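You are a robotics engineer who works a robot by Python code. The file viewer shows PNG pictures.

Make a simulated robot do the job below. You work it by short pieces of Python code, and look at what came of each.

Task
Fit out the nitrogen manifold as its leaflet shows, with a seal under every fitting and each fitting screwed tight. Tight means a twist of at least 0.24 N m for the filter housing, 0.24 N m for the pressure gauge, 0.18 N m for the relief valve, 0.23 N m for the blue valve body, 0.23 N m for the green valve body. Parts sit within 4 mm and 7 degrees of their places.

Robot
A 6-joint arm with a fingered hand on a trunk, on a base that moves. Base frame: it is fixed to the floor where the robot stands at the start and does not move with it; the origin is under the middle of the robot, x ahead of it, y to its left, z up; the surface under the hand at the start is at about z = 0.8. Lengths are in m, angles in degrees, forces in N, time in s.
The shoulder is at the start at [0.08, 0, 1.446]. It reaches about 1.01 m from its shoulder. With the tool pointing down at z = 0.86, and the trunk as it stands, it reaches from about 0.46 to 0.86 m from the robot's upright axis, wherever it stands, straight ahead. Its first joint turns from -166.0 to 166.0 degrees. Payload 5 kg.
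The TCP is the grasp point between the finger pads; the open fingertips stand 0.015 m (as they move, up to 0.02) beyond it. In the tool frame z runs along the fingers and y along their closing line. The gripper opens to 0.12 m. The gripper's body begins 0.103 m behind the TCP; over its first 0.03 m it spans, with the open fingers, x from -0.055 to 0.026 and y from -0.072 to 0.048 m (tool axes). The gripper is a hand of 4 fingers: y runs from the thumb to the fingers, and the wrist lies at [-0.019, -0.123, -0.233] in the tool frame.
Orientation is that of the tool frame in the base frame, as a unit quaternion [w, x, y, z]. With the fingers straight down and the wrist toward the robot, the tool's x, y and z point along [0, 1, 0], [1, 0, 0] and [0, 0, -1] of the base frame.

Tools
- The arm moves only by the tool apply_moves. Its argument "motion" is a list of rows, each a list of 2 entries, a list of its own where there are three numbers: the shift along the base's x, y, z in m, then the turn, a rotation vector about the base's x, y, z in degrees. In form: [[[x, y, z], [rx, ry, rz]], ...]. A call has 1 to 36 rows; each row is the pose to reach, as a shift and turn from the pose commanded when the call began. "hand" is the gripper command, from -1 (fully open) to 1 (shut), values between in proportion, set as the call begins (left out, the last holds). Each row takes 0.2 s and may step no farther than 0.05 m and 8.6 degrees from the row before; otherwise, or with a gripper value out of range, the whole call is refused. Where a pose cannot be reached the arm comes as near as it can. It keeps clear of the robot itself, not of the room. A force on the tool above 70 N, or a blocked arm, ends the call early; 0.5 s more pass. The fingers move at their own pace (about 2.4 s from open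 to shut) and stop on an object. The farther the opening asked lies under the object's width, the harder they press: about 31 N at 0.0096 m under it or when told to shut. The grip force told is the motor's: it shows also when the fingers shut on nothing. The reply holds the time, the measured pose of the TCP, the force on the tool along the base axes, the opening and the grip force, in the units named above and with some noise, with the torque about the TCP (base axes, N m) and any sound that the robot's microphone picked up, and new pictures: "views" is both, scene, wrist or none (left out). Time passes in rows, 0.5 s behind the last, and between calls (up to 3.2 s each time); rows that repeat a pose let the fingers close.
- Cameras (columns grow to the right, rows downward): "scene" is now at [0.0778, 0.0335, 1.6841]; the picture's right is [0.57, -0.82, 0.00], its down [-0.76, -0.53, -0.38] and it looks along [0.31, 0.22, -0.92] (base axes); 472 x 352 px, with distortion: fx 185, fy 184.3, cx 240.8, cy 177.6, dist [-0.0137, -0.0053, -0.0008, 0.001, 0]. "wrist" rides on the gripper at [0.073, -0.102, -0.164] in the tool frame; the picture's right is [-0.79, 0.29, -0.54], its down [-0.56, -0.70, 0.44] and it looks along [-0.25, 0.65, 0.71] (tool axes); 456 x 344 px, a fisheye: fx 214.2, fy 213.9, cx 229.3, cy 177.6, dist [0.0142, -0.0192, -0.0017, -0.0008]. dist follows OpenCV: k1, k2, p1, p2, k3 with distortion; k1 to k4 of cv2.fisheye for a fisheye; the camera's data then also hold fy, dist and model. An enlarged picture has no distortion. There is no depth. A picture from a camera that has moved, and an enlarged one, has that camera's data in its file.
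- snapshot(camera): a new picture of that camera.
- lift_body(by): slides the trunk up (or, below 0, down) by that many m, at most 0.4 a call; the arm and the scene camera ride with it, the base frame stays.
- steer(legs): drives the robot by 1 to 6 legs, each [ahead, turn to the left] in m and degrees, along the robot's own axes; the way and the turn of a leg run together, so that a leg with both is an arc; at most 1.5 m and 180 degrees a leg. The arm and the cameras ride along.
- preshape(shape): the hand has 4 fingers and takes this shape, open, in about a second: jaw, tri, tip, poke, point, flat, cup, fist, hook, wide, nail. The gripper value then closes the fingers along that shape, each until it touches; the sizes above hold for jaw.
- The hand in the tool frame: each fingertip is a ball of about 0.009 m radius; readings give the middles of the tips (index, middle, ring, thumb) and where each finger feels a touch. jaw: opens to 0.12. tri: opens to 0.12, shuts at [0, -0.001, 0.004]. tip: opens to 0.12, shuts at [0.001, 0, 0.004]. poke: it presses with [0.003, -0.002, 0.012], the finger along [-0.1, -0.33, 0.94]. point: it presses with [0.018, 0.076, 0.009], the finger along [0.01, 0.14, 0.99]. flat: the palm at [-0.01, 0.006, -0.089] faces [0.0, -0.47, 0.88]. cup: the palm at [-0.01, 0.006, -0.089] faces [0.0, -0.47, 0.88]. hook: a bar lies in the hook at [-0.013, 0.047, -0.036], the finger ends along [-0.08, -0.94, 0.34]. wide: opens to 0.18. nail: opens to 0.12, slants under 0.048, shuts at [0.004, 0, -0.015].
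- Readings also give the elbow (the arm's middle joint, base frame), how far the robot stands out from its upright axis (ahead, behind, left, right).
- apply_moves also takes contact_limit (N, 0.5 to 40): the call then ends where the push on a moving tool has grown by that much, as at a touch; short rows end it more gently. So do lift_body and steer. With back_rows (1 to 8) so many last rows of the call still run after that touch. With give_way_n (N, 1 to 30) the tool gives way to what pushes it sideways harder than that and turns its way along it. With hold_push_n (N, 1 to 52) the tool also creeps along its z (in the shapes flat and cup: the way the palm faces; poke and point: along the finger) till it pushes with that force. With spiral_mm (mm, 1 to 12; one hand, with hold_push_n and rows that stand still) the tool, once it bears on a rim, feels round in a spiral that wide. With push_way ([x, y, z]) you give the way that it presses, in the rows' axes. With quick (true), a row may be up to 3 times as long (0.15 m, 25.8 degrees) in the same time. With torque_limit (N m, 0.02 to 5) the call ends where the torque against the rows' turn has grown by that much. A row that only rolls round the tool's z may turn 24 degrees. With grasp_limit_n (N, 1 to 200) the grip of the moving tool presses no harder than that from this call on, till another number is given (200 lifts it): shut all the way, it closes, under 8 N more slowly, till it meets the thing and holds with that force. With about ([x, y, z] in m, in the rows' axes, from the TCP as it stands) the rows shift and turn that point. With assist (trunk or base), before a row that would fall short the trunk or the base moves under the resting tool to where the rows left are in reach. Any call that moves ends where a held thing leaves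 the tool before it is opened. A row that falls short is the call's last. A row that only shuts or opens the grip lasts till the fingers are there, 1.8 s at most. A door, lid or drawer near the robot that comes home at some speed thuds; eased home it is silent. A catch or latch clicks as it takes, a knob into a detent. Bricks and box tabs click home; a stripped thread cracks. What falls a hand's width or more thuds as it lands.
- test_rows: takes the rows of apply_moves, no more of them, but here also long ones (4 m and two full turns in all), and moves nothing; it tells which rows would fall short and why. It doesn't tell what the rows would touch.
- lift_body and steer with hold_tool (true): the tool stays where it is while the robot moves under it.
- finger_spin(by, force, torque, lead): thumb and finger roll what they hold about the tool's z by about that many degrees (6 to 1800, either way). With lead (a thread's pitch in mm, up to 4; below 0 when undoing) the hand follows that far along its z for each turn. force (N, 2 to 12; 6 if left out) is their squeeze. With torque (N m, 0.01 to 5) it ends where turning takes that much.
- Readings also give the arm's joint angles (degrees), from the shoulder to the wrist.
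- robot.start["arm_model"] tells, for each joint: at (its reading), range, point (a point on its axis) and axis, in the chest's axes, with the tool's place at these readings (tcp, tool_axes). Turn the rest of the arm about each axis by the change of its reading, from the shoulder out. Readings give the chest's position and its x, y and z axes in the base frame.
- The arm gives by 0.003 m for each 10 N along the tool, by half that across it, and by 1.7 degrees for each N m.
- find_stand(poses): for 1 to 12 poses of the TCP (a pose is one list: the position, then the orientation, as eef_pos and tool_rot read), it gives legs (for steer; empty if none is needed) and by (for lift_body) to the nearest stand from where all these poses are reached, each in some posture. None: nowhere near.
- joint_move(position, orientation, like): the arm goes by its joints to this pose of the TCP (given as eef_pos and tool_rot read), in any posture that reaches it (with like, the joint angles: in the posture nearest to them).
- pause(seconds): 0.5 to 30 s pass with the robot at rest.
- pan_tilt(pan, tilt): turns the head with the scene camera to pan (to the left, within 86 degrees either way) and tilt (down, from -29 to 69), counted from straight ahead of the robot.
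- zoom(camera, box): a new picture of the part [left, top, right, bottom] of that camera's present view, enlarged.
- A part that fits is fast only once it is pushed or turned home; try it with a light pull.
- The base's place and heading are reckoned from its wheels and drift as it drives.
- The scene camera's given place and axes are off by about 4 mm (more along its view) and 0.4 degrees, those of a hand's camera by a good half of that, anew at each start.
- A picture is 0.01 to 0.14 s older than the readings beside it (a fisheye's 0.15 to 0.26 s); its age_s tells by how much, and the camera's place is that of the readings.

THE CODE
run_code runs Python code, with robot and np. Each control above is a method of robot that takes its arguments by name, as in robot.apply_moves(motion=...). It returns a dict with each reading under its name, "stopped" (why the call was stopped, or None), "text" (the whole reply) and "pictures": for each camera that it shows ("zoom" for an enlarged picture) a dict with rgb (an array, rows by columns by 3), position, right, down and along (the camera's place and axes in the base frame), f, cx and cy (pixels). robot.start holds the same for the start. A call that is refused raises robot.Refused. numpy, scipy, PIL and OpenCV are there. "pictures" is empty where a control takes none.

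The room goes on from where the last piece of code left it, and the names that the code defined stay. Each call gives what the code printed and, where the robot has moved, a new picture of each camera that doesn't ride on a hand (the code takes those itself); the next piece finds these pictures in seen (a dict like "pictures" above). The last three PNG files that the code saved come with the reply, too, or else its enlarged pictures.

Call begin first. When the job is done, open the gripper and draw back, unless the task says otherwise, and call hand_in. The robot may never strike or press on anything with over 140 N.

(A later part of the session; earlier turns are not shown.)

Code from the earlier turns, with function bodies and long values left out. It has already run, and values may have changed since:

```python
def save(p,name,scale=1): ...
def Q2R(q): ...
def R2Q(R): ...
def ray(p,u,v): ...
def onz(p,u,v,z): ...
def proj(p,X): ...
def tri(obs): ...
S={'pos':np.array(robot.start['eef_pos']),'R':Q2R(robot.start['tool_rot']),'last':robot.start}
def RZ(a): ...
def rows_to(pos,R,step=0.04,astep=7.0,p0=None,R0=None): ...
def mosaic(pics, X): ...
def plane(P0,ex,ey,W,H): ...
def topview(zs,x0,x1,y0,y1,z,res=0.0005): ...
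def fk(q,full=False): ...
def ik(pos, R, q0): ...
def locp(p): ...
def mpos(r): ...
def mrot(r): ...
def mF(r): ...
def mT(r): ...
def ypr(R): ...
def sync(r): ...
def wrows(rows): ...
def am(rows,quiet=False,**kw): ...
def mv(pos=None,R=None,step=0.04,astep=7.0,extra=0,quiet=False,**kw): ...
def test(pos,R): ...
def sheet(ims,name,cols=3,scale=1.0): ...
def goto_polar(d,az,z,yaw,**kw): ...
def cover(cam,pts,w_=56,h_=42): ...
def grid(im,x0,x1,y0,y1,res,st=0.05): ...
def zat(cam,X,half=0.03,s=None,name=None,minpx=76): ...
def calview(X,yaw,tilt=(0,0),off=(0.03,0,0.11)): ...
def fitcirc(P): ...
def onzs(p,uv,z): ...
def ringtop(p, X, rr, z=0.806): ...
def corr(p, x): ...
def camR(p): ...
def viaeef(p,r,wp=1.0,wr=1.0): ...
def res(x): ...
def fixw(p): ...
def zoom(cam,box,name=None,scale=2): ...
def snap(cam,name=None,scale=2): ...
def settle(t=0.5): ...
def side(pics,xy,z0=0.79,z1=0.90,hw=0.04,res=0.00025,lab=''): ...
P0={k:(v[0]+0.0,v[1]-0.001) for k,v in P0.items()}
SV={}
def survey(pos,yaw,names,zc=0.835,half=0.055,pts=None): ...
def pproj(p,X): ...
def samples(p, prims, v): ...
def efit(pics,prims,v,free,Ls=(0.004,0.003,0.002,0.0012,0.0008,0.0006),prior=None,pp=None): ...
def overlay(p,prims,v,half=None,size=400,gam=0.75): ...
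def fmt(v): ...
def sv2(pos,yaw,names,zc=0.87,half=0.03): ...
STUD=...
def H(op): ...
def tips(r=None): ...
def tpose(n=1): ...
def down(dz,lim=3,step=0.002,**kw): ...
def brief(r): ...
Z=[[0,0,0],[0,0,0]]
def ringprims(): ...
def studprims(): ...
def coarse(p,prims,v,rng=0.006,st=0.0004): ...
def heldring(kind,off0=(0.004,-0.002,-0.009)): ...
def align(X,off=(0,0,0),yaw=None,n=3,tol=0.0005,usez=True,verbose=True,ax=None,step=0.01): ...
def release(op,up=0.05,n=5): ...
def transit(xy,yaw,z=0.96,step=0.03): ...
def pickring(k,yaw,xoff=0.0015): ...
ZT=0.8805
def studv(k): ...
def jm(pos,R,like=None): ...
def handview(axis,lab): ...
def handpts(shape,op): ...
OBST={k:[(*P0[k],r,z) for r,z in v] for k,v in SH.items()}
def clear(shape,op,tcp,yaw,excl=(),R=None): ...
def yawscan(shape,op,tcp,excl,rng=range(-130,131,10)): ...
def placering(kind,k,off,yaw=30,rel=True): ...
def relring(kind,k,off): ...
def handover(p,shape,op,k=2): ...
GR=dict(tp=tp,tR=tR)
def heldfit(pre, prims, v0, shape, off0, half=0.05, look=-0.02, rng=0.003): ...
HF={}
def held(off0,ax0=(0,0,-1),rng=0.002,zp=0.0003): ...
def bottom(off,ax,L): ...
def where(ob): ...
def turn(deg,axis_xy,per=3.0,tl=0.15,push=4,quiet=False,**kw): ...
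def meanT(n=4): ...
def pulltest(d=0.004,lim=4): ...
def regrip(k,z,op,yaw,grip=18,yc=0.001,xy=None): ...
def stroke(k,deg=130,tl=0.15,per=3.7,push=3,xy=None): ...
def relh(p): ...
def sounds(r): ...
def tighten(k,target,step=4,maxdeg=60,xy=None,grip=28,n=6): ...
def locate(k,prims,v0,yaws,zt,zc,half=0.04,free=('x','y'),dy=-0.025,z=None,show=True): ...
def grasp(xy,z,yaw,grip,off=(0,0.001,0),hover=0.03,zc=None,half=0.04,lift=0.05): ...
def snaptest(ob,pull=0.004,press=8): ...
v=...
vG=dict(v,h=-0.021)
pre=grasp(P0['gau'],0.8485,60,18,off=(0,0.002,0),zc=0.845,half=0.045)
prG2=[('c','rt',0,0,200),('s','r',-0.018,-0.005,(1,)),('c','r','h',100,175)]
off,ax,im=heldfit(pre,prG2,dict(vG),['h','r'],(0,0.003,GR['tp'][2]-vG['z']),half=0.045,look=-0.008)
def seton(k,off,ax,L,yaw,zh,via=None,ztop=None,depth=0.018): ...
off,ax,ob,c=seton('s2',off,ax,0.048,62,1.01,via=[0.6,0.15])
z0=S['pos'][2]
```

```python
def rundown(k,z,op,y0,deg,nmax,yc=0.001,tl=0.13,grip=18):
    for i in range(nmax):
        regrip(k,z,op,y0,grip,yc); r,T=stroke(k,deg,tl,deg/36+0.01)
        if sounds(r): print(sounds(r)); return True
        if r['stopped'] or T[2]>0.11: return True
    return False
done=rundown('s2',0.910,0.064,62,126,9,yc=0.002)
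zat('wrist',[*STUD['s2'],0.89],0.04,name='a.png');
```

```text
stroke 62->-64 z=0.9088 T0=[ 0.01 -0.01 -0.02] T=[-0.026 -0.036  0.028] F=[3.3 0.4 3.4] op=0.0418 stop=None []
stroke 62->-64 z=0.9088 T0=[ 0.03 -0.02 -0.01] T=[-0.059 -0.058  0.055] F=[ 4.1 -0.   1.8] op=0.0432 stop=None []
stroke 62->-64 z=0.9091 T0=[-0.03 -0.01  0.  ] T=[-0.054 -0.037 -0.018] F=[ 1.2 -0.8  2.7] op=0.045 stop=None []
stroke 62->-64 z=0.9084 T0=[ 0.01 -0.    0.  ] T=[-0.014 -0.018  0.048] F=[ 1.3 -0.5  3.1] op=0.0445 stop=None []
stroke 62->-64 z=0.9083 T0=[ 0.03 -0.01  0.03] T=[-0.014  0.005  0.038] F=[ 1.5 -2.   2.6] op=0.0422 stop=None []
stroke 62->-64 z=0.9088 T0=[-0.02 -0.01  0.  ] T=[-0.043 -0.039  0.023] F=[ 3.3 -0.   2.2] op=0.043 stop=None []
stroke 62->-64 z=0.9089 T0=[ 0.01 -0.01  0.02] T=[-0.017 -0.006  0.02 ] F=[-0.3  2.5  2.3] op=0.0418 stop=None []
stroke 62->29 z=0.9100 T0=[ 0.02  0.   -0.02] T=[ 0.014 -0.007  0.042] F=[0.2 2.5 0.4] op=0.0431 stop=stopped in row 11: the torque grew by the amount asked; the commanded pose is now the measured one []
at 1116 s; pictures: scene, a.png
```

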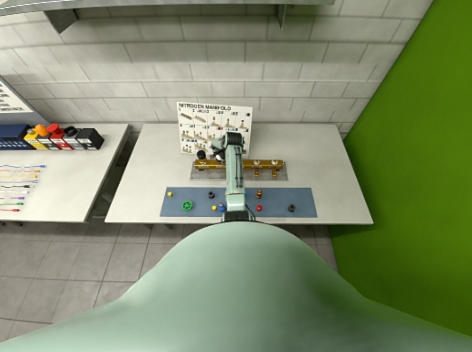

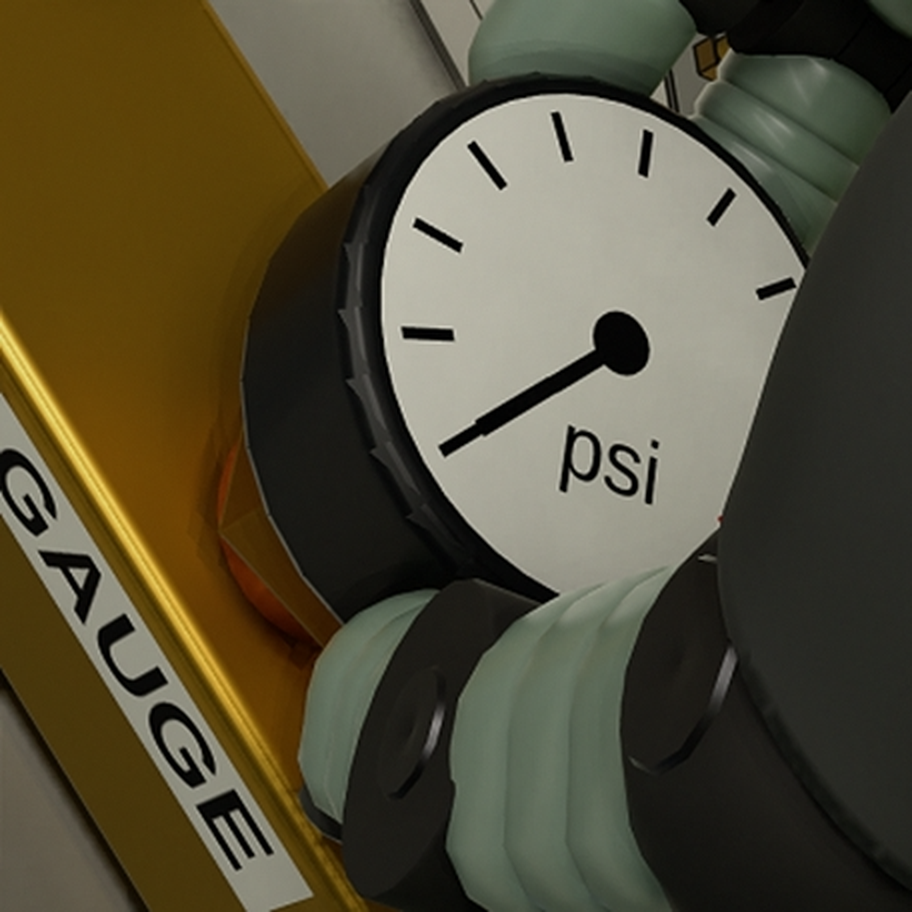

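```python
log=tighten('s2',0.315,5,80)
zat('wrist',[*STUD['s2'],0.89],0.04,name='a.png');
```

```text
yaw 23.8 T=0.153 first=0.16 last3=0.15 F=[1.1 1.5 0.4] ff=27.9 []
  yaw 18.7 T=0.154 first=0.19 last3=0.16 F=[0.4 0.9 0.5] ff=28.3 []
  yaw 13.9 T=0.214 first=0.20 last3=0.21 F=[0.2 1.9 0.2] ff=28.2 []
  yaw 8.7 T=0.250 first=0.22 last3=0.26 F=[-0.   2.7  0.4] ff=28.5 []
  yaw 4.0 T=0.273 first=0.26 last3=0.29 F=[0.1 0.8 0.5] ff=27.9 []
  yaw -1.1 T=0.276 first=0.31 last3=0.23 F=[0.5 2.7 0.4] ff=27.8 []
  yaw -5.9 T=0.363 first=0.38 last3=0.34 F=[3.1 3.4 0.4] ff=27.9 []
at 1150 s; pictures: scene, a.png
```

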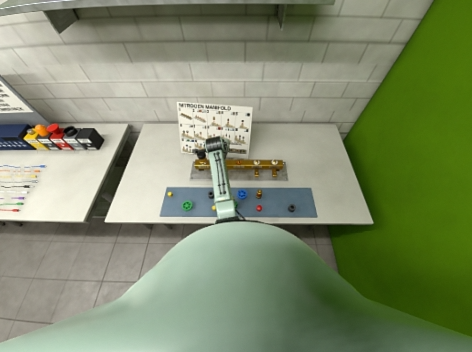

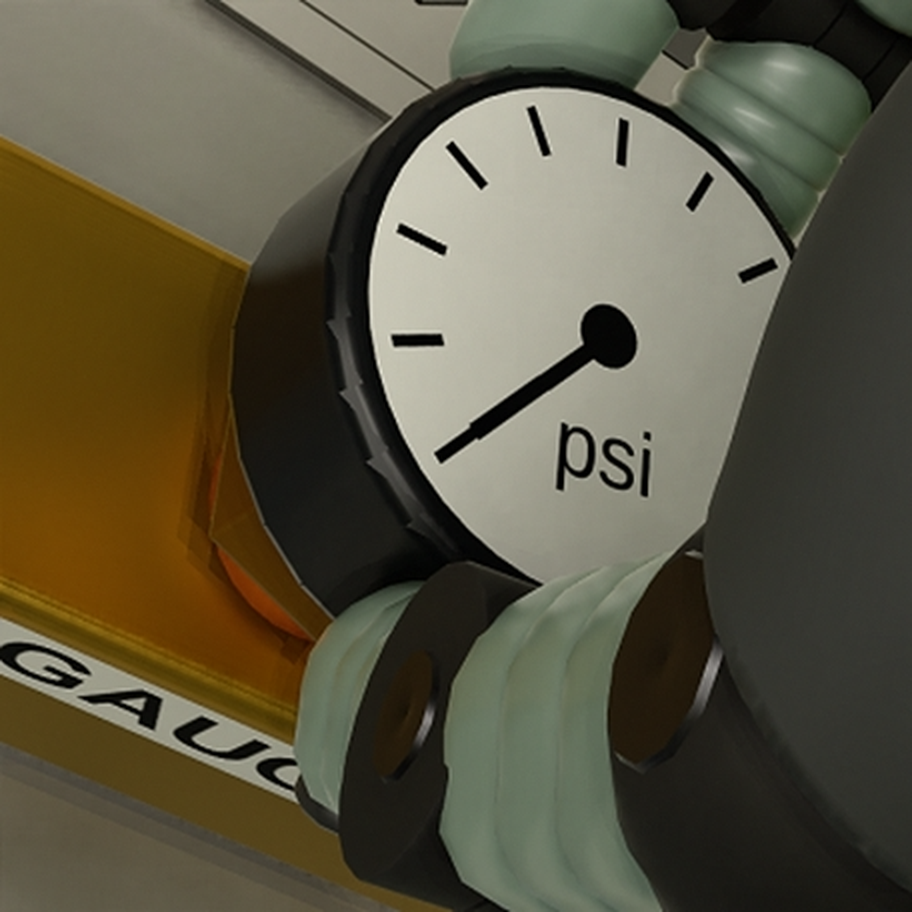

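```python
mv(hand=H(0.064),extra=4,quiet=True); print('zero',meanT(6))
am([[[0,0,0.01*k],[0,0,0]] for k in range(1,7)],True)
OBST['G']=[(*STUD['s2'],0.026,0.916)]
mv(hand=H(0.04),extra=2,quiet=True)
yawscan('tri',0.04,[*P0['rel'],0.854],('rel',))
yawscan('tri',0.04,[*STUD['s3'],0.914],())
prR=[('c','rp','hp',-90,90),('s','rp',0.003,0.008),('s','r',-0.012,-0.003),('s','r',-0.036,-0.026),('c','rb','h1',100,260),('c','rb','h2',100,260)]
v,pics,ims=locate('rel',prR,dict(x=P0['rel'][0],y=P0['rel'][1],z=0.861,r=0.013,rp=0.0065,hp=0.010,rb=0.0133,h1=-0.014,h2=-0.024),(-65,20),0.93,0.845,half=0.045,free=('x','y','r','rp','hp','rb','h1','h2'))
sheet(ims+[side([SV['rel'][0]],(v['x'],v['y']),0.79,0.89,res=0.0002)],'a.png',scale=1.1)
```

```text
zero (array([0.0065, 0.0098, 0.0017]), array([-0.0239, -0.0492,  0.1183]))
('rel',) -130:33 -120:36 -110:34 -100:33 -90:33 -80:34 -70:37 -60:39 -50:39 -40:35 -30:32 -20:29 -10:28 0:27 10:28 20:30 30:33 40:36 50:34 60:33 70:33 80:34 90:32 100:31 110:32 120:33 130:31
() -130:36 -120:30 -110:26 -100:23 -90:22 -80:23 -70:26 -60:31 -50:37 -40:43 -30:50 -20:57 -10:63 0:58 10:53 20:47 30:41 40:36 50:32 60:28 70:27 80:25 90:20 100:18 110:18 120:21 130:26
rel x=0.5371 y=-0.0977 z=0.8610 r=13.1 rp=7.0 hp=10.2 rb=13.0 h1=-14.4 h2=-23.1 err=0.165
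at 1167 s; pictures: scene, a.png
```

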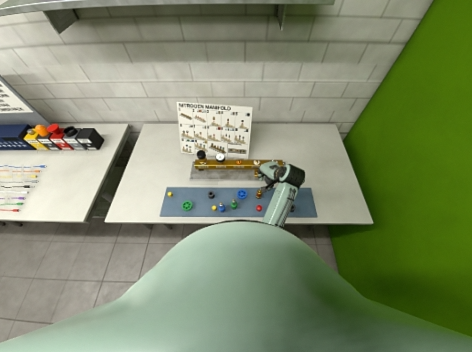

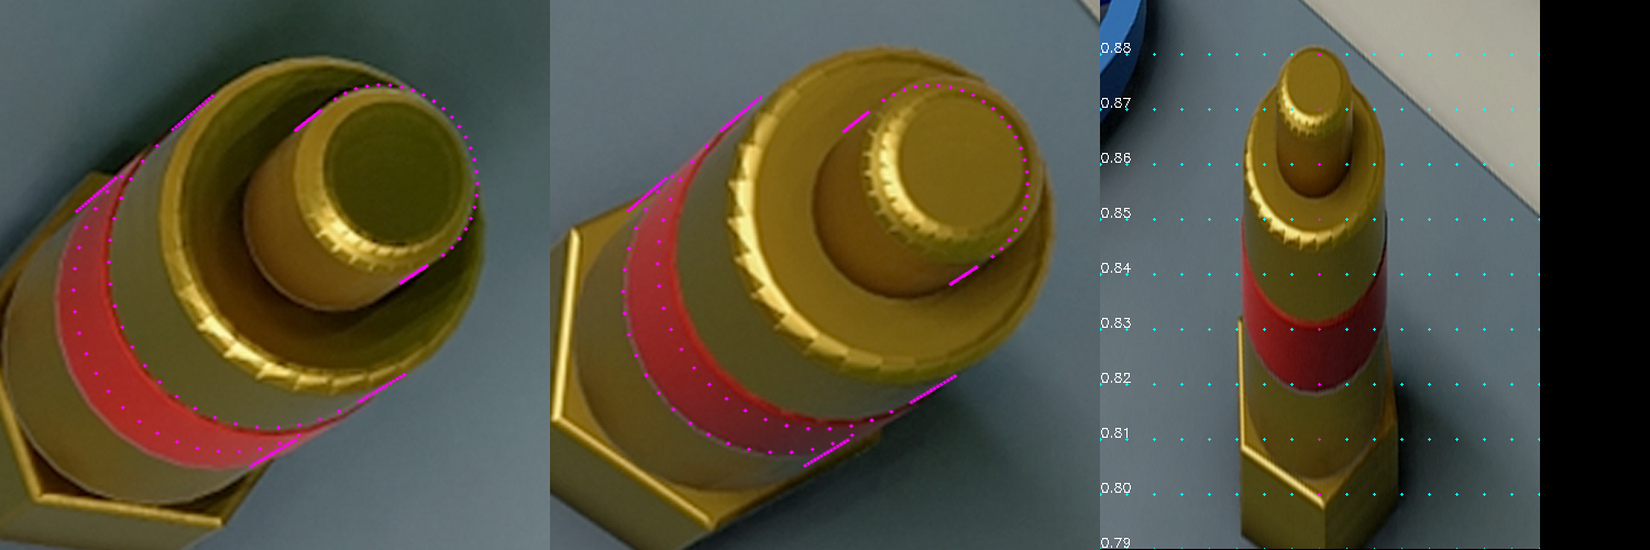

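```python
prR=[('c','rp','hp',-70,70),('c','r',0,45,95),('c','r',0,-95,-55),('s','r',-0.012,-0.003),('c','rb','h1',100,260),('c','rb','h2',100,260),('c','rp',0.001,110,250)]
v=dict(x=0.5378,y=-0.0972,z=0.861,r=0.0128,rp=0.0068,hp=0.0105,rb=0.0132,h1=-0.0135,h2=-0.0245)
v=efit(pics,prR,v,list(v),Ls=(0.0015,0.0012,0.001,0.0008,0.0006)); print(fmt(v))
sheet([overlay(p,prR,v,size=550) for p in pics],'b.png')
P0['rel']=(v['x'],v['y']); vR=v
pre=grasp(P0['rel'],0.854,-10,18,off=(0,0.002,0),zc=0.845,half=0.04)
prR2=[('c','rp','hp',0,80),('s','r',-0.034,-0.003,(1,)),('c','rb','h1',95,170),('c','rb','h2',95,170),('c','rp',0.001,110,200)]
off,ax,im=heldfit(pre,prR2,dict(vR),['hp','h1','h2'],(0,0.002,GR['tp'][2]-vR['z']),half=0.04,look=-0.015)
sheet([HF['pre'],im],'a.png',scale=1.2)
```

```text
x=0.5378 y=-0.0977 z=0.8614 r=12.4 rp=7.2 hp=8.4 rb=13.2 h1=-12.2 h2=-24.7 err=0.206
aligned [ 0.5373 -0.0989  0.8554] err mm [-0.5 -1.2  1.4] [-10.09  -0.21   0.  ]
t=1179.5 p=[ 0.5349 -0.0987  0.8554] ypr=[-10.1  -0.2   0.1] F=[-0.3  0.5  0.3] T=[-0.05  0.01 -0.02] op=0.0159 ff=13.1 stop=None {'mean force': [-0.03, -0.01, 0.14], 'touch': [[0.0084, 0.013, 0.0046], [-0.0066, 0.011, 0.005], None, [0.0025, -0.0107, 0.0036]]}
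t=1182.5 p=[ 0.5363 -0.0969  0.9052] ypr=[-9.9 -0.2  0.1] F=[ 0.1  0.1 -1.6] T=[ 0.   -0.01  0.04] op=0.0144 ff=18.2 stop=None {'mean force': [0.56, 0.09, -1.28], 'touch': [[0.0089, 0.0133, 0.0057], [-0.0065, 0.0112, 0.0055], None, [0.0018, -0.0111, 0.0041]]}
pre x=0.5387 y=-0.0984 z=0.8614 r=12.4 rp=7.2 hp=9.8 rb=13.2 h1=-13.0 h2=-24.9 err=0.104
held top [ 0.5403 -0.096   0.9111] world tilt deg [ 0.6 -0.8] err 0.115 | tool off mm [ 1.6  3.5 -6.4] tilt deg [-0.8  0.5]
at 1183 s; pictures: scene, b.png, a.png
```

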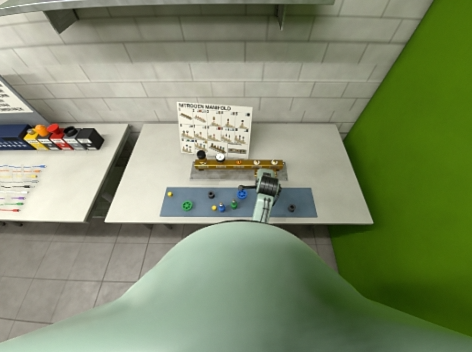

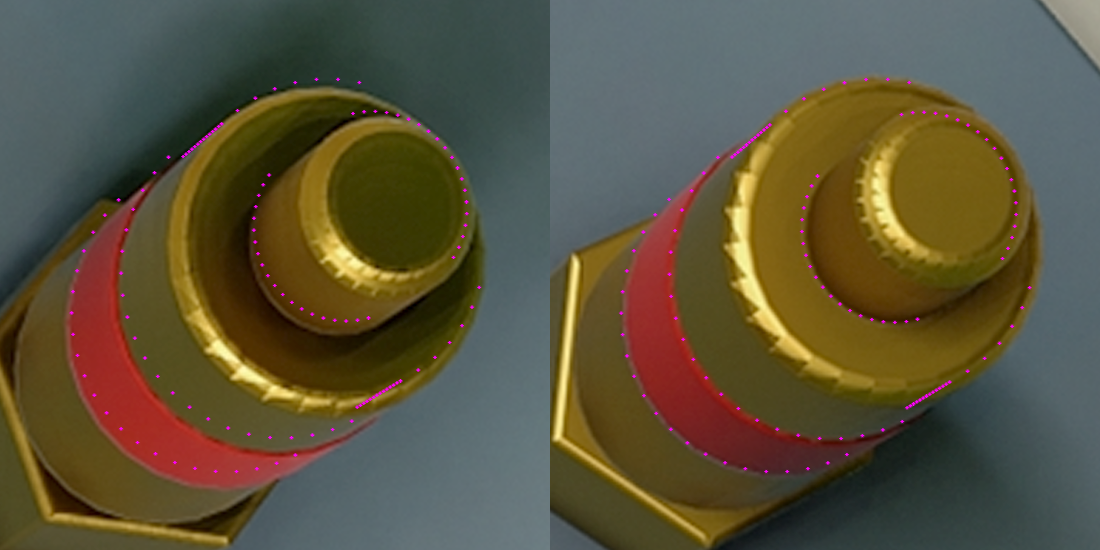

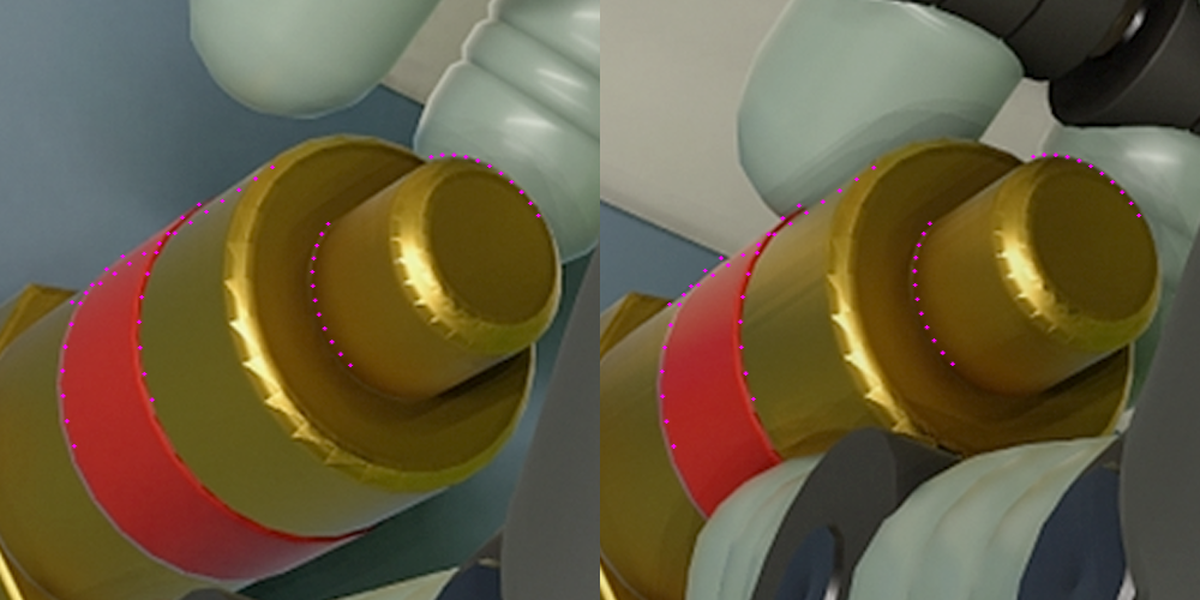

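```python
OBST.pop('rel')
off,ax,ob,c=seton('s3',off,ax,0.0544,62,0.98)
```

```text
held top [0.7238 0.0121 0.9549] world tilt deg [ 0.3 -1.1] err 0.161 | tool off mm [ 1.6  3.2 -6.5] tilt deg [-1.1 -1. ]
bottom in tool [0.0027 0.0041 0.0479]
aligned [0.7245 0.0092 0.8859] err mm [ 0.4 -0.4  0.4] [62.02  0.64 -1.29]
t=1193.3 p=[0.7246 0.0059 0.927 ] ypr=[62.   0.5 -1.3] F=[ 0.6 -0.6 -2. ] T=[-0.01  0.02  0.02] op=0.0155 ff=17.3 stop=stopped in row 11: the force on the tool changed by as much as was ask {'touch': [[0.0093, 0.012, 0.0055], [-0.0069, 0.0113, 0.0056], None, [0.0028, -0.0105, 0.003]]}
  point [0.7242 0.0093 0.879 ] ypr [62.1  0.5 -1.3] F [ 0.2 -0.4 -0.2] T [ 0.    0.   -0.02]
[]
at 1194 s; pictures: scene, a.png
```

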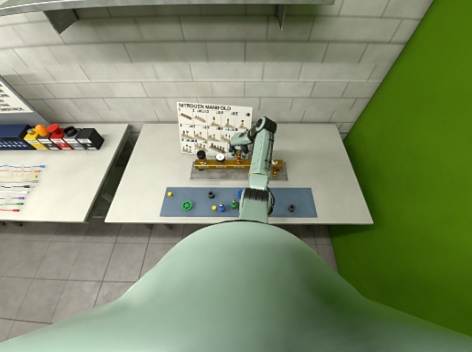

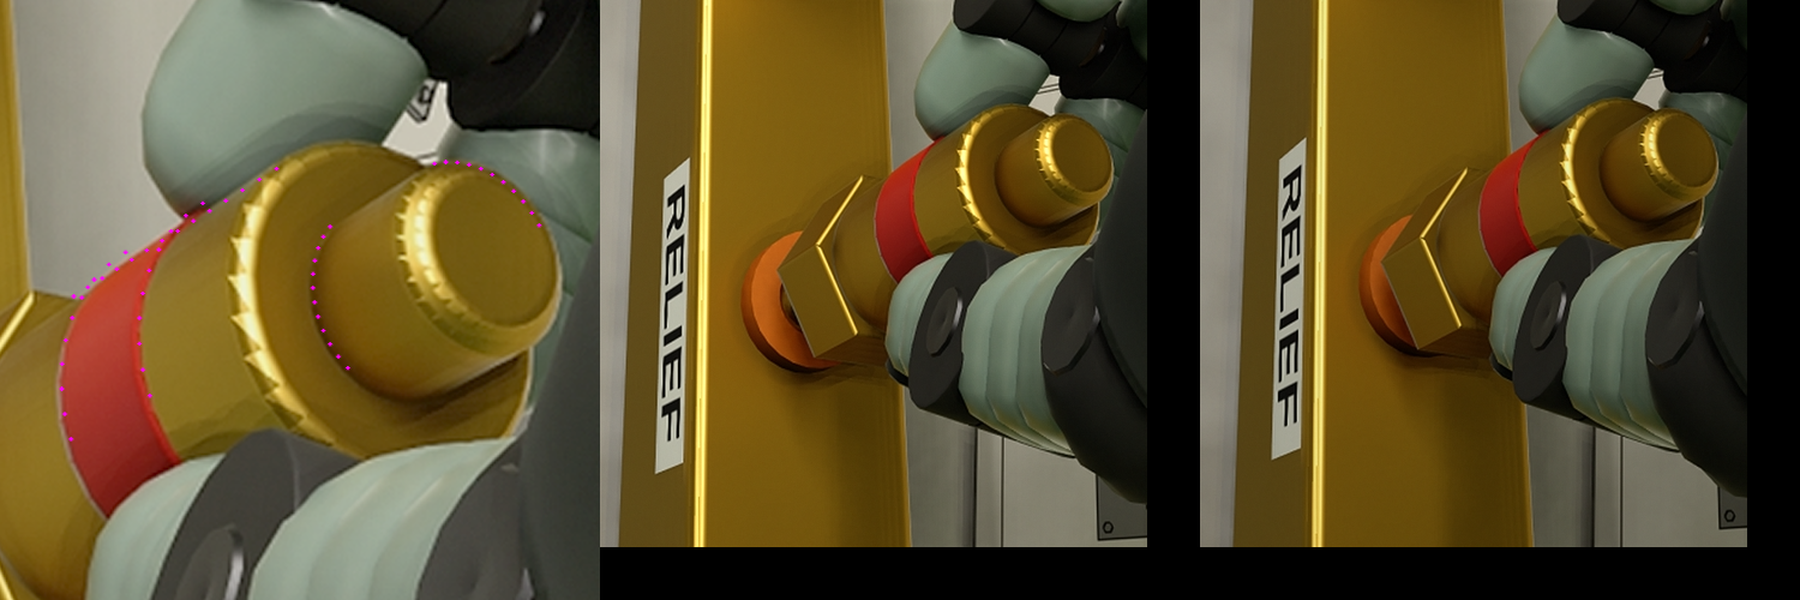

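```python
r=am([Z]*10,hold_push_n=5,spiral_mm=3); print(r['text'].split('stops so far')[-1]); c,s=where(ob)
off,ax,im=held(off,ax)
sheet([im,zat('wrist',[*STUD['s3'],0.885],0.045,s)],'a.png',scale=1.3)
```

```text
t=1198.6 p=[0.7252 0.0079 0.9171] ypr=[62.1  0.7 -0.1] F=[-0.   0.6  0.3] T=[ 0.02 -0.05 -0.02] op=0.0157 ff=18.6 stop=stopped in row 10: it sank and bears again, or is held from two sides; {'mean force': [-0.27, 0.6, 0.75], 'touch': [[0.008, 0.013, 0.0046], [-0.0079, 0.0101, 0.004], None, [0.0023, -0.0109, 0.0028]], 'the tool went since the first touch': [0.0007, 0.0016, -0.0088]}
: 1
stopped in row 10: it sank and bears again, or is held from two sides; the commanded pose is now the measured one
  point [0.7251 0.0122 0.8696] ypr [62.1  0.6 -0.1] F [0.2 0.2 0.4] T [0.01 0.01 0.01]
held top [0.7252 0.011  0.9241] world tilt deg [-1.1 -2. ] err 0.171 | tool off mm [ 1.4  3.4 -6.6] tilt deg [-0.5 -2.1]
at 1200 s; pictures: scene, a.png
```

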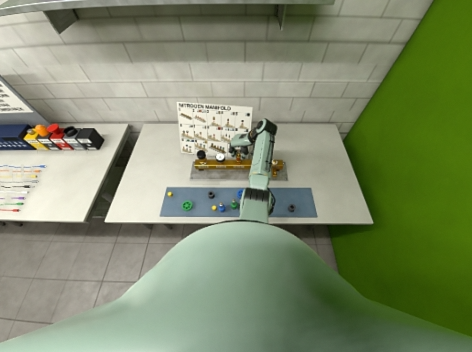

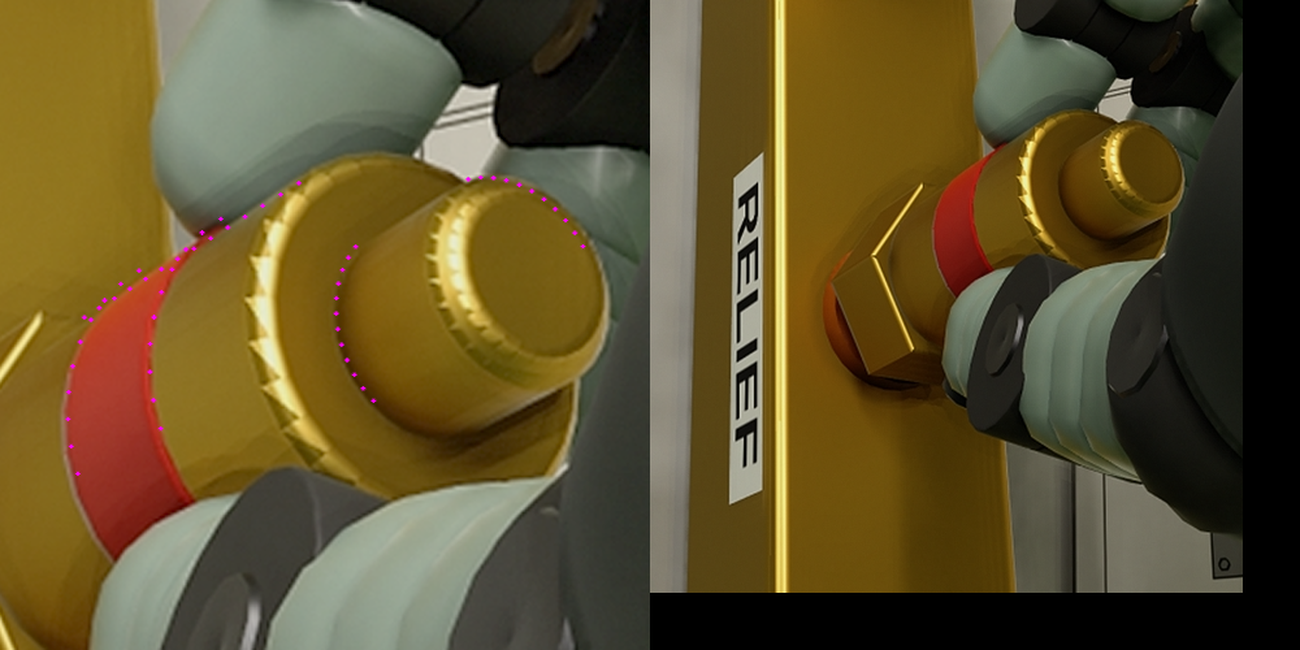

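```python
regrip('s3',0.915,0.04,62,18,0.002); print(brief(S['last']))
r=am([Z]*8,hold_push_n=4)
for j in range(2):
    r,T=stroke('s3',65,0.13,3,4)
    if r['stopped']: break
z0=S['pos'][2]; r=pulltest(0.004,6); mv([*S['pos'][:2],z0],step=0.001,extra=1)
zat('wrist',[*STUD['s3'],0.89],0.04,name='a.png');
```

```text
t=1207.5 p=[0.7221 0.0078 0.9151] ypr=[62.1  0.2 -0.3] F=[-0.1 -2.4 -0.6] T=[-0.02  0.04  0.02] op=0.0188 ff=12.7 stop=None {'mean force': [0.14, -0.42, 0.28], 'touch': [[0.008, 0.0116, 0.0039], [-0.0077, 0.0136, 0.0039], None, [-0.0002, -0.0103, 0.0033]]}
t=1209.2 p=[0.7219 0.0078 0.9146] ypr=[62.1  0.2 -0.1] F=[-1.2 -1.3  4.1] T=[-0.01 -0.01  0.02] op=0.0187 ff=17.7 stop=None {'mean force': [-1.59, -1.27, 2.72], 'touch': [[0.0076, 0.0119, 0.0037], [-0.0083, 0.0131, 0.0045], None, [0.0, -0.011, 0.003]]}
stroke 62->-3 z=0.9149 T0=[-0.    0.02  0.01] T=[-0.011  0.016  0.025] F=[-1.   0.5  5.1] op=0.0181 stop=None []
stroke -3->-68 z=0.9136 T0=[-0.   -0.02  0.02] T=[-0.029 -0.021  0.02 ] F=[ 2.4 -0.2  3.6] op=0.0187 stop=None []
t=1228.6 p=[0.7244 0.0107 0.9139] ypr=[-67.7  -0.2  -0.1] F=[ 2.9 -0.7 -0.2] T=[ 0.04 -0.07  0.02] op=0.0187 ff=18.0 stop=None {'touch': [[0.008, 0.013, 0.0051], [-0.007, 0.0137, 0.0045], None, [0.0001, -0.0107, 0.003]]}
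pull: rose 0.3 F [ 3.4 -0.1  0. ] stopped False
t=1230.9 p=[0.7244 0.0106 0.9136] ypr=[-67.7  -0.1  -0.1] F=[2.3 0.5 3.6] T=[-0.05 -0.01  0.04] op=0.0188 ff=18.2 stop=None {'touch': [[0.0062, 0.0131, 0.0037], [-0.0069, 0.0137, 0.0041], None, [-0.0005, -0.0093, 0.0025]]}
at 1231 s; pictures: scene, a.png
```

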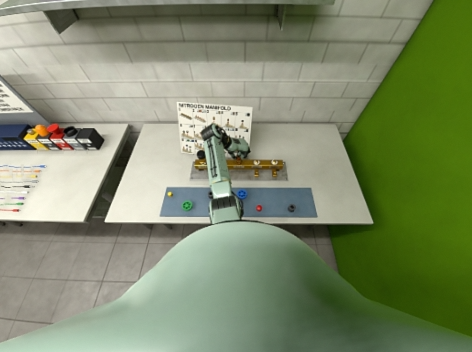

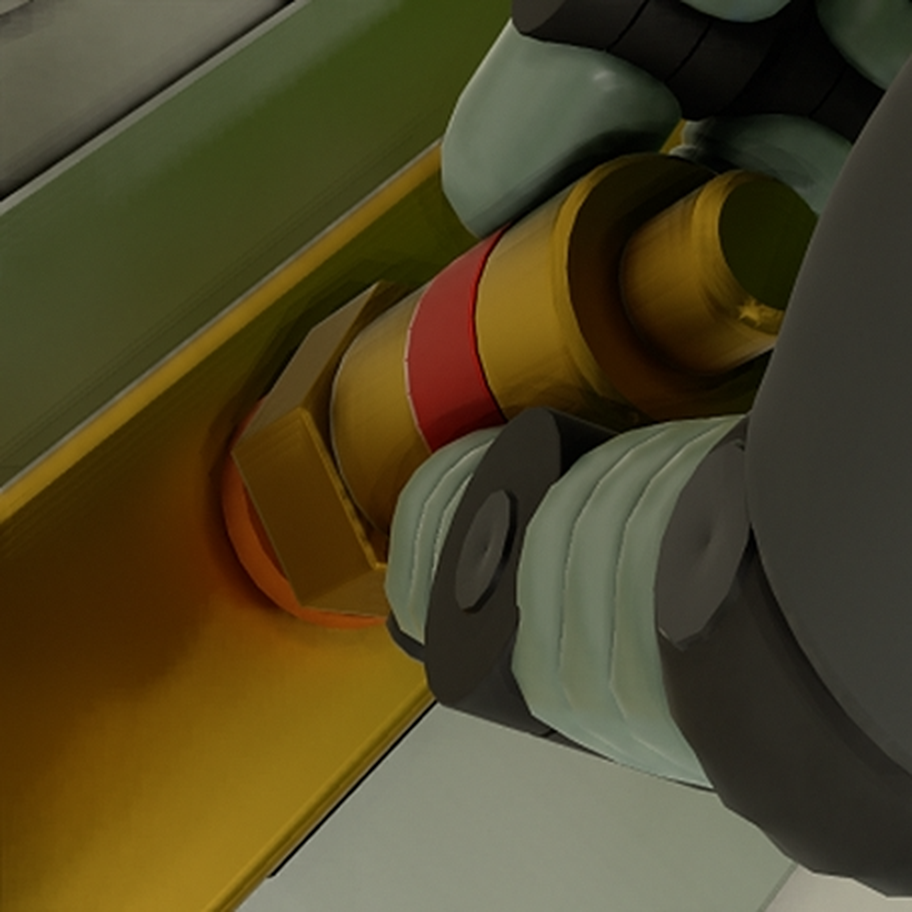

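```python
done=rundown('s3',0.913,0.04,62,130,9,yc=0.002,tl=0.12)
zat('wrist',[*STUD['s3'],0.89],0.04,name='a.png');
```

```text
stroke 62->-67 z=0.9117 T0=[ 0.   -0.02  0.  ] T=[-0.025 -0.013  0.012] F=[-2.2  0.2  2.2] op=0.0192 stop=None []
stroke 62->-68 z=0.9110 T0=[-0.02  0.01 -0.02] T=[-0.035 -0.053  0.005] F=[ 3.  -0.2  2.8] op=0.0186 stop=None []
stroke 62->-68 z=0.9114 T0=[ 0.05 -0.   -0.01] T=[-0.013  0.002  0.035] F=[2.9 0.5 2.3] op=0.0189 stop=None []
stroke 62->-68 z=0.9123 T0=[ 0.07 -0.02  0.02] T=[-0.03  -0.014  0.01 ] F=[2.4 0.5 3.6] op=0.0165 stop=None []
stroke 62->-68 z=0.9098 T0=[-0.01  0.01 -0.01] T=[ 0.02  -0.011  0.008] F=[3.4 1.9 2.7] op=0.0174 stop=None []
stroke 62->-68 z=0.9118 T0=[0.03 0.01 0.01] T=[-0.018 -0.022  0.012] F=[1.1 0.7 2.3] op=0.0184 stop=None []
stroke 62->-68 z=0.9115 T0=[ 0.04  0.01 -0.04] T=[-0.049  0.013  0.028] F=[0.6 0.1 2.7] op=0.0176 stop=None []
stroke 62->12 z=0.9110 T0=[ 0.02 -0.01 -0.04] T=[ 0.021 -0.016  0.17 ] F=[-0.4  0.5  0.2] op=0.0163 stop=stopped in row 15: the torque grew by the amount asked; the commanded pose is now the measured one []
at 1411 s; pictures: scene, a.png
```

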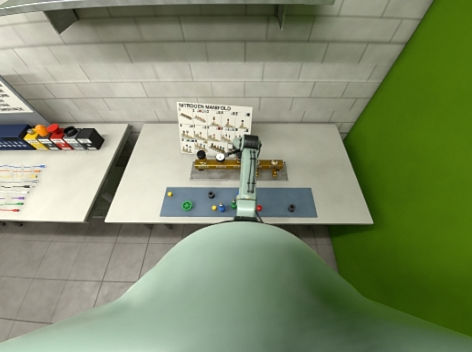

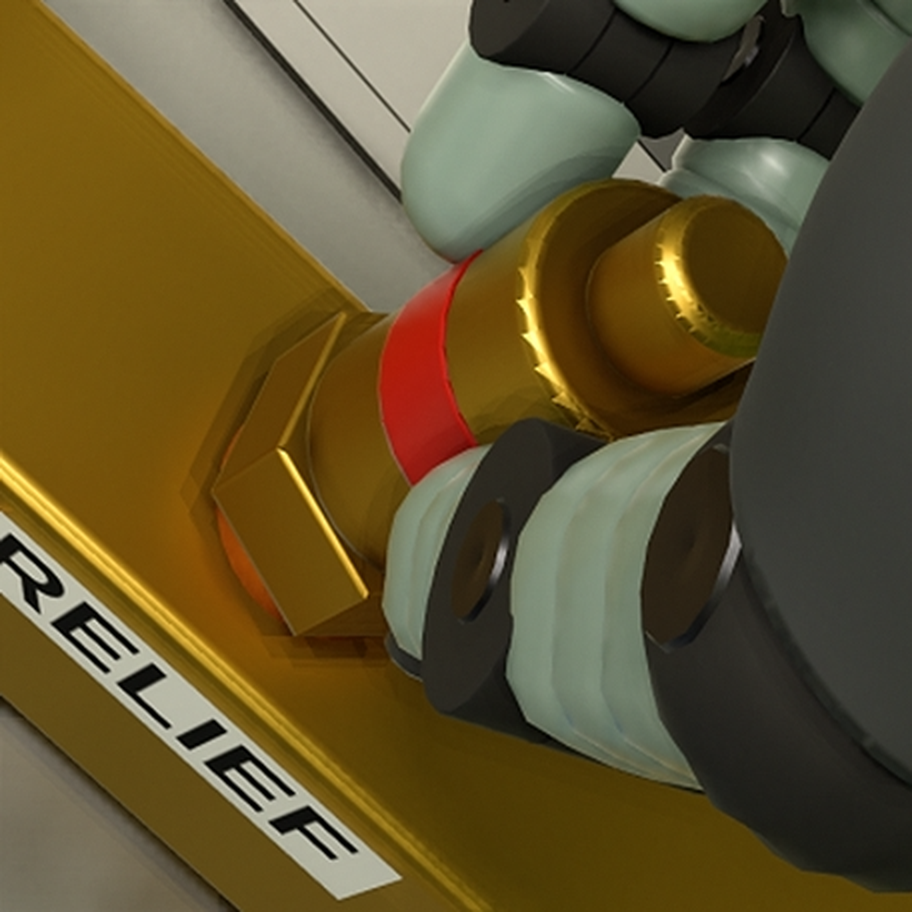

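```python
log=tighten('s3',0.245,4,44,n=8)
zat('wrist',[*STUD['s3'],0.89],0.04,name='a.png');
```

```text
yaw 8.4 T=0.196 first=0.20 last3=0.17 F=[ 0.1 -2.3  0.5] ff=27.6 []
  yaw 4.5 T=0.281 first=0.29 last3=0.28 F=[-0.6  4.2 -0.2] ff=27.9 []
at 1423 s; pictures: scene, a.png
```

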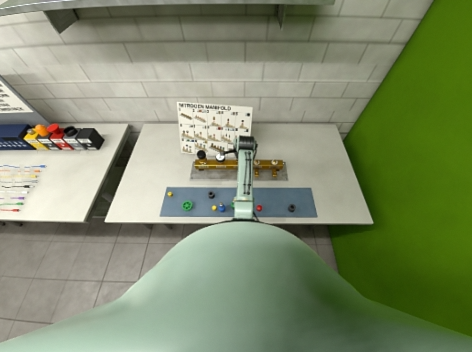

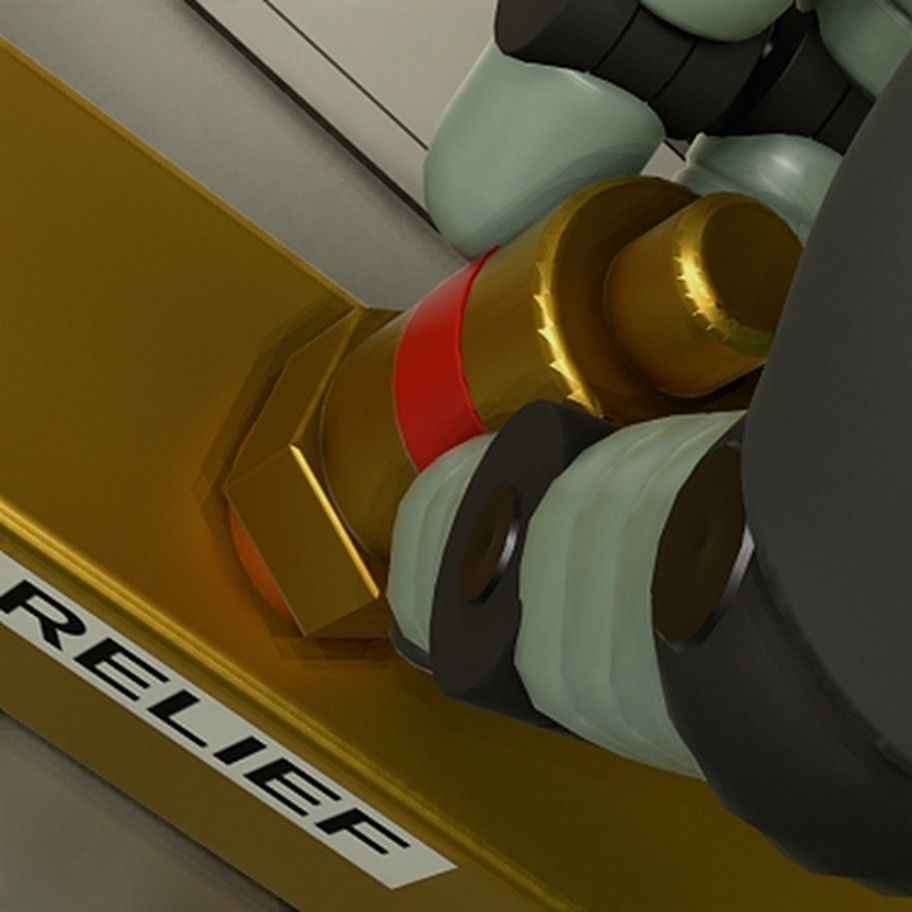

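```python
r=mv(hand=H(0.04),extra=4,quiet=True); print('zero',meanT(6),sounds(r))
am([[[0,0,0.01*k],[0,0,0]] for k in range(1,7)],True)
OBST['R']=[(*STUD['s3'],0.016,0.885),(*STUD['s3'],0.014,0.942)]
prP=[('c','rp','hp',-70,70),('c','r',0,45,95),('c','r',0,-95,-55),('s','r',-0.010,-0.003),('c','rb','h1',100,260),('c','rb','h2',100,260),('c','rp',0.001,110,250)]
v,pics,ims=locate('relon',prP,dict(vR,x=STUD['s3'][0],y=STUD['s3'][1],z=0.920,hp=0.0098,h1=-0.013,h2=-0.0249,r=0.0126,rp=0.007),(40,-45),0.975,0.905,half=0.04,free=('x','y','z'))
vRon=v
yawscan('tri',0.04,[*P0['red'],0.823],('red',))
for y in(-40,-20,0,20,40): print(y,test([*P0['red'],0.822],y))
prD=[('c','r',0,50,110),('c','r',0,-110,-50),('s','r',-0.013,-0.002),('c','r','h',100,260)]
v,pics,ims2=locate('red',prD,dict(x=P0['red'][0],y=P0['red'][1],z=0.8226,r=0.014,h=-0.0155),(-55,35),0.885,0.815,half=0.03,free=('x','y','r','h'))
sheet(ims+ims2,'a.png',cols=4,scale=0.9)
```

```text
zero (array([ 0.0066, -0.0072,  0.015 ]), array([ 0.0141,  0.0965, -0.0917])) []
relon x=0.7241 y=0.0086 z=0.9237 r=12.6 rp=7.0 hp=9.8 rb=13.2 h1=-13.0 h2=-24.9 err=0.217
('red',) -130:41 -120:43 -110:46 -100:51 -90:54 -80:57 -70:61 -60:67 -50:73 -40:76 -30:70 -20:65 -10:59 0:54 10:50 20:48 30:47 40:42 50:38 60:37 70:38 80:41 90:45 100:45 110:47 120:53 130:60
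-40 every row is in reach
-20 every row is in reach
0 every row is in reach
20 every row is in reach
40 every row is in reach
red x=0.4651 y=-0.0952 z=0.8226 r=13.9 h=-13.8 err=0.148
at 1446 s; pictures: scene, a.png
```

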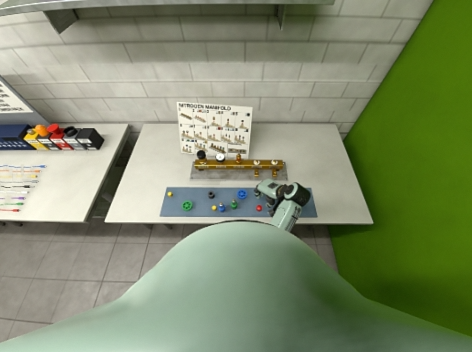

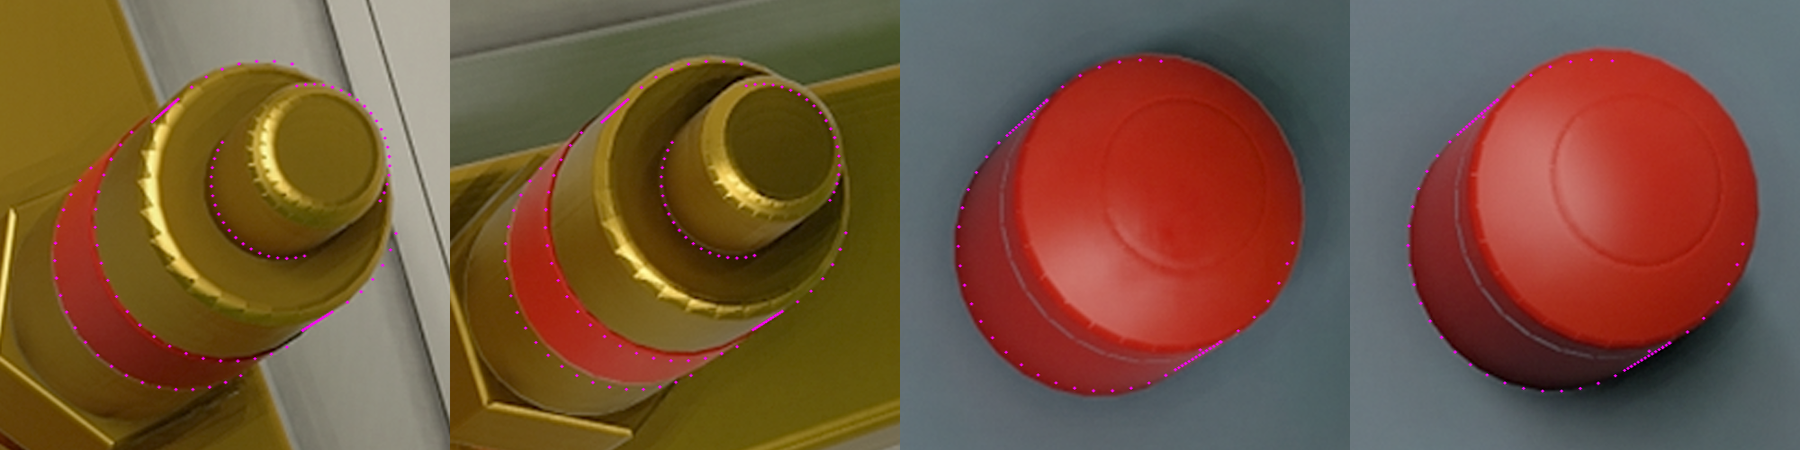

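```python
prD=[('c','r',0,-110,110),('s','r',-0.013,-0.002),('c','r','h',100,260),('c','rt','ht',-180,180)]
v=efit(pics,prD,dict(x=0.4651,y=-0.0952,z=0.8245,r=0.0139,h=-0.0165,rt=0.008,ht=0.005),['x','y','z','r','h','rt','ht'],Ls=(0.0015,0.001,0.0007,0.0005)); print(fmt(v))
sheet([overlay(p,prD,v) for p in pics],'b.png')
P0['red']=(v['x'],v['y']); vD=v
pre=grasp(P0['red'],0.823,0,12,off=(0,0.002,0),zc=0.818,half=0.03)
prD2=[('c','r',0,-40,110),('s','r',-0.013,-0.002,(1,)),('c','r','h',100,165),('c','rt','ht',-60,180)]
off,ax,im=heldfit(pre,prD2,dict(vD),['h','ht'],(0,0.002,GR['tp'][2]-vD['z']),half=0.03,look=-0.005)
sheet([HF['pre'],im],'a.png',scale=1.2)
```

```text
x=0.4651 y=-0.0951 z=0.8251 r=13.9 h=-16.7 rt=7.8 ht=4.8 err=0.109
Traceback (most recent call last):
  File "code90", line 6, in <module>
    pre=grasp(P0['red'],0.823,0,12,off=(0,0.002,0),zc=0.818,half=0.03)
  File "code66", line 19, in grasp
    r=mv(S['pos']-[0,0,hover],step=0.004,contact_limit=3,quiet=True); assert not r['stopped'],brief(r)
                                                                             ^^^^^^^^^^^^^^^^
AssertionError: t=1452.0 p=[ 0.463  -0.0952  0.8239] ypr=[-0.   0.1  0.5] F=[ 0.2 -1.2 -0.2] T=[ 0.01 -0.02  0.  ] op=0.0401 ff=0.0 stop=stopped in row 8: the force on the tool changed by as much as was aske {'touch': [None, None, None, [0.0044, -0.0347, 0.015]]}
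at 1452 s; pictures: scene, b.png
```

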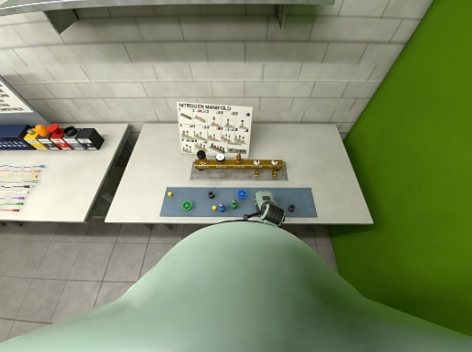

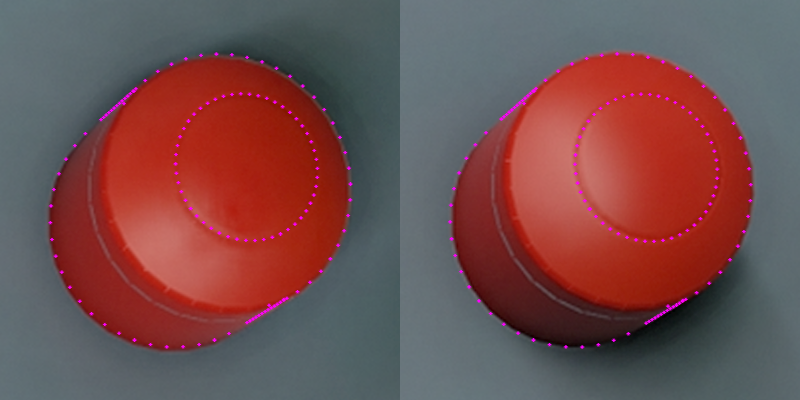

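```python
def closelift(xy,z,yaw,grip,off=(0,0.002,0),zc=None,half=0.03,lift=0.05):
    s=align([*xy,z],off,yaw); pre=zat('wrist',[*xy,z if zc is None else zc],half,s)
    r=am([Z]*6,hand=1,grasp_limit_n=grip); tp,tR,s=tpose(); GR.update(tp=tp,tR=tR)
    n=int(np.ceil(lift/0.006)); r=am([[[0,0,lift*k/n],[0,0,0]] for k in range(1,n+1)]+[[[0,0,lift],[0,0,0]]]*3)
    return pre
mv(S['pos']+[0,0,0.002],quiet=True)
pre=closelift(P0['red'],0.825,0,12,zc=0.818)
prD2=[('c','r',0,-40,110),('s','r',-0.013,-0.002,(1,)),('c','r','h',100,165),('c','rt','ht',-60,180)]
off,ax,im=heldfit(pre,prD2,dict(vD),['h','ht'],(0,0.002,GR['tp'][2]-vD['z']),half=0.03,look=-0.005)
sheet([HF['pre'],im],'a.png',scale=1.2)
```

```text
aligned [ 0.465  -0.0949  0.8252] err mm [-0.1  0.2  0.2] [-0.1   0.26 -0.13]
t=1458.0 p=[ 0.4636 -0.0953  0.8258] ypr=[ 0.1  0.3 -0.1] F=[ 0.6 -0.3  0.1] T=[ 0.01 -0.02 -0.05] op=0.0177 ff=11.8 stop=None {'mean force': [0.13, -0.05, 0.2], 'touch': [[0.0088, 0.0113, 0.005], [-0.0066, 0.013, 0.0033], None, [-0.0004, -0.0139, 0.0036]]}
t=1461.1 p=[ 0.4606 -0.094   0.8746] ypr=[0.1 0.4 0.3] F=[0.8 0.1 0.5] T=[0. 0. 0.] op=0.02 ff=11.8 stop=None {'mean force': [-0.04, -0.01, -0.09], 'touch': [[0.0089, 0.0103, 0.0046], [-0.0072, 0.0126, 0.0033], None, [0.0013, -0.0125, 0.0037]]}
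pre x=0.4665 y=-0.0942 z=0.8251 r=13.9 h=-16.8 rt=7.8 ht=5.2 err=0.058
held top [ 0.4619 -0.0933  0.8754] world tilt deg [0.3 3.4] err 0.047 | tool off mm [ 1.   0.4 -1. ] tilt deg [3.8 0.6]
at 1462 s; pictures: scene, a.png
```

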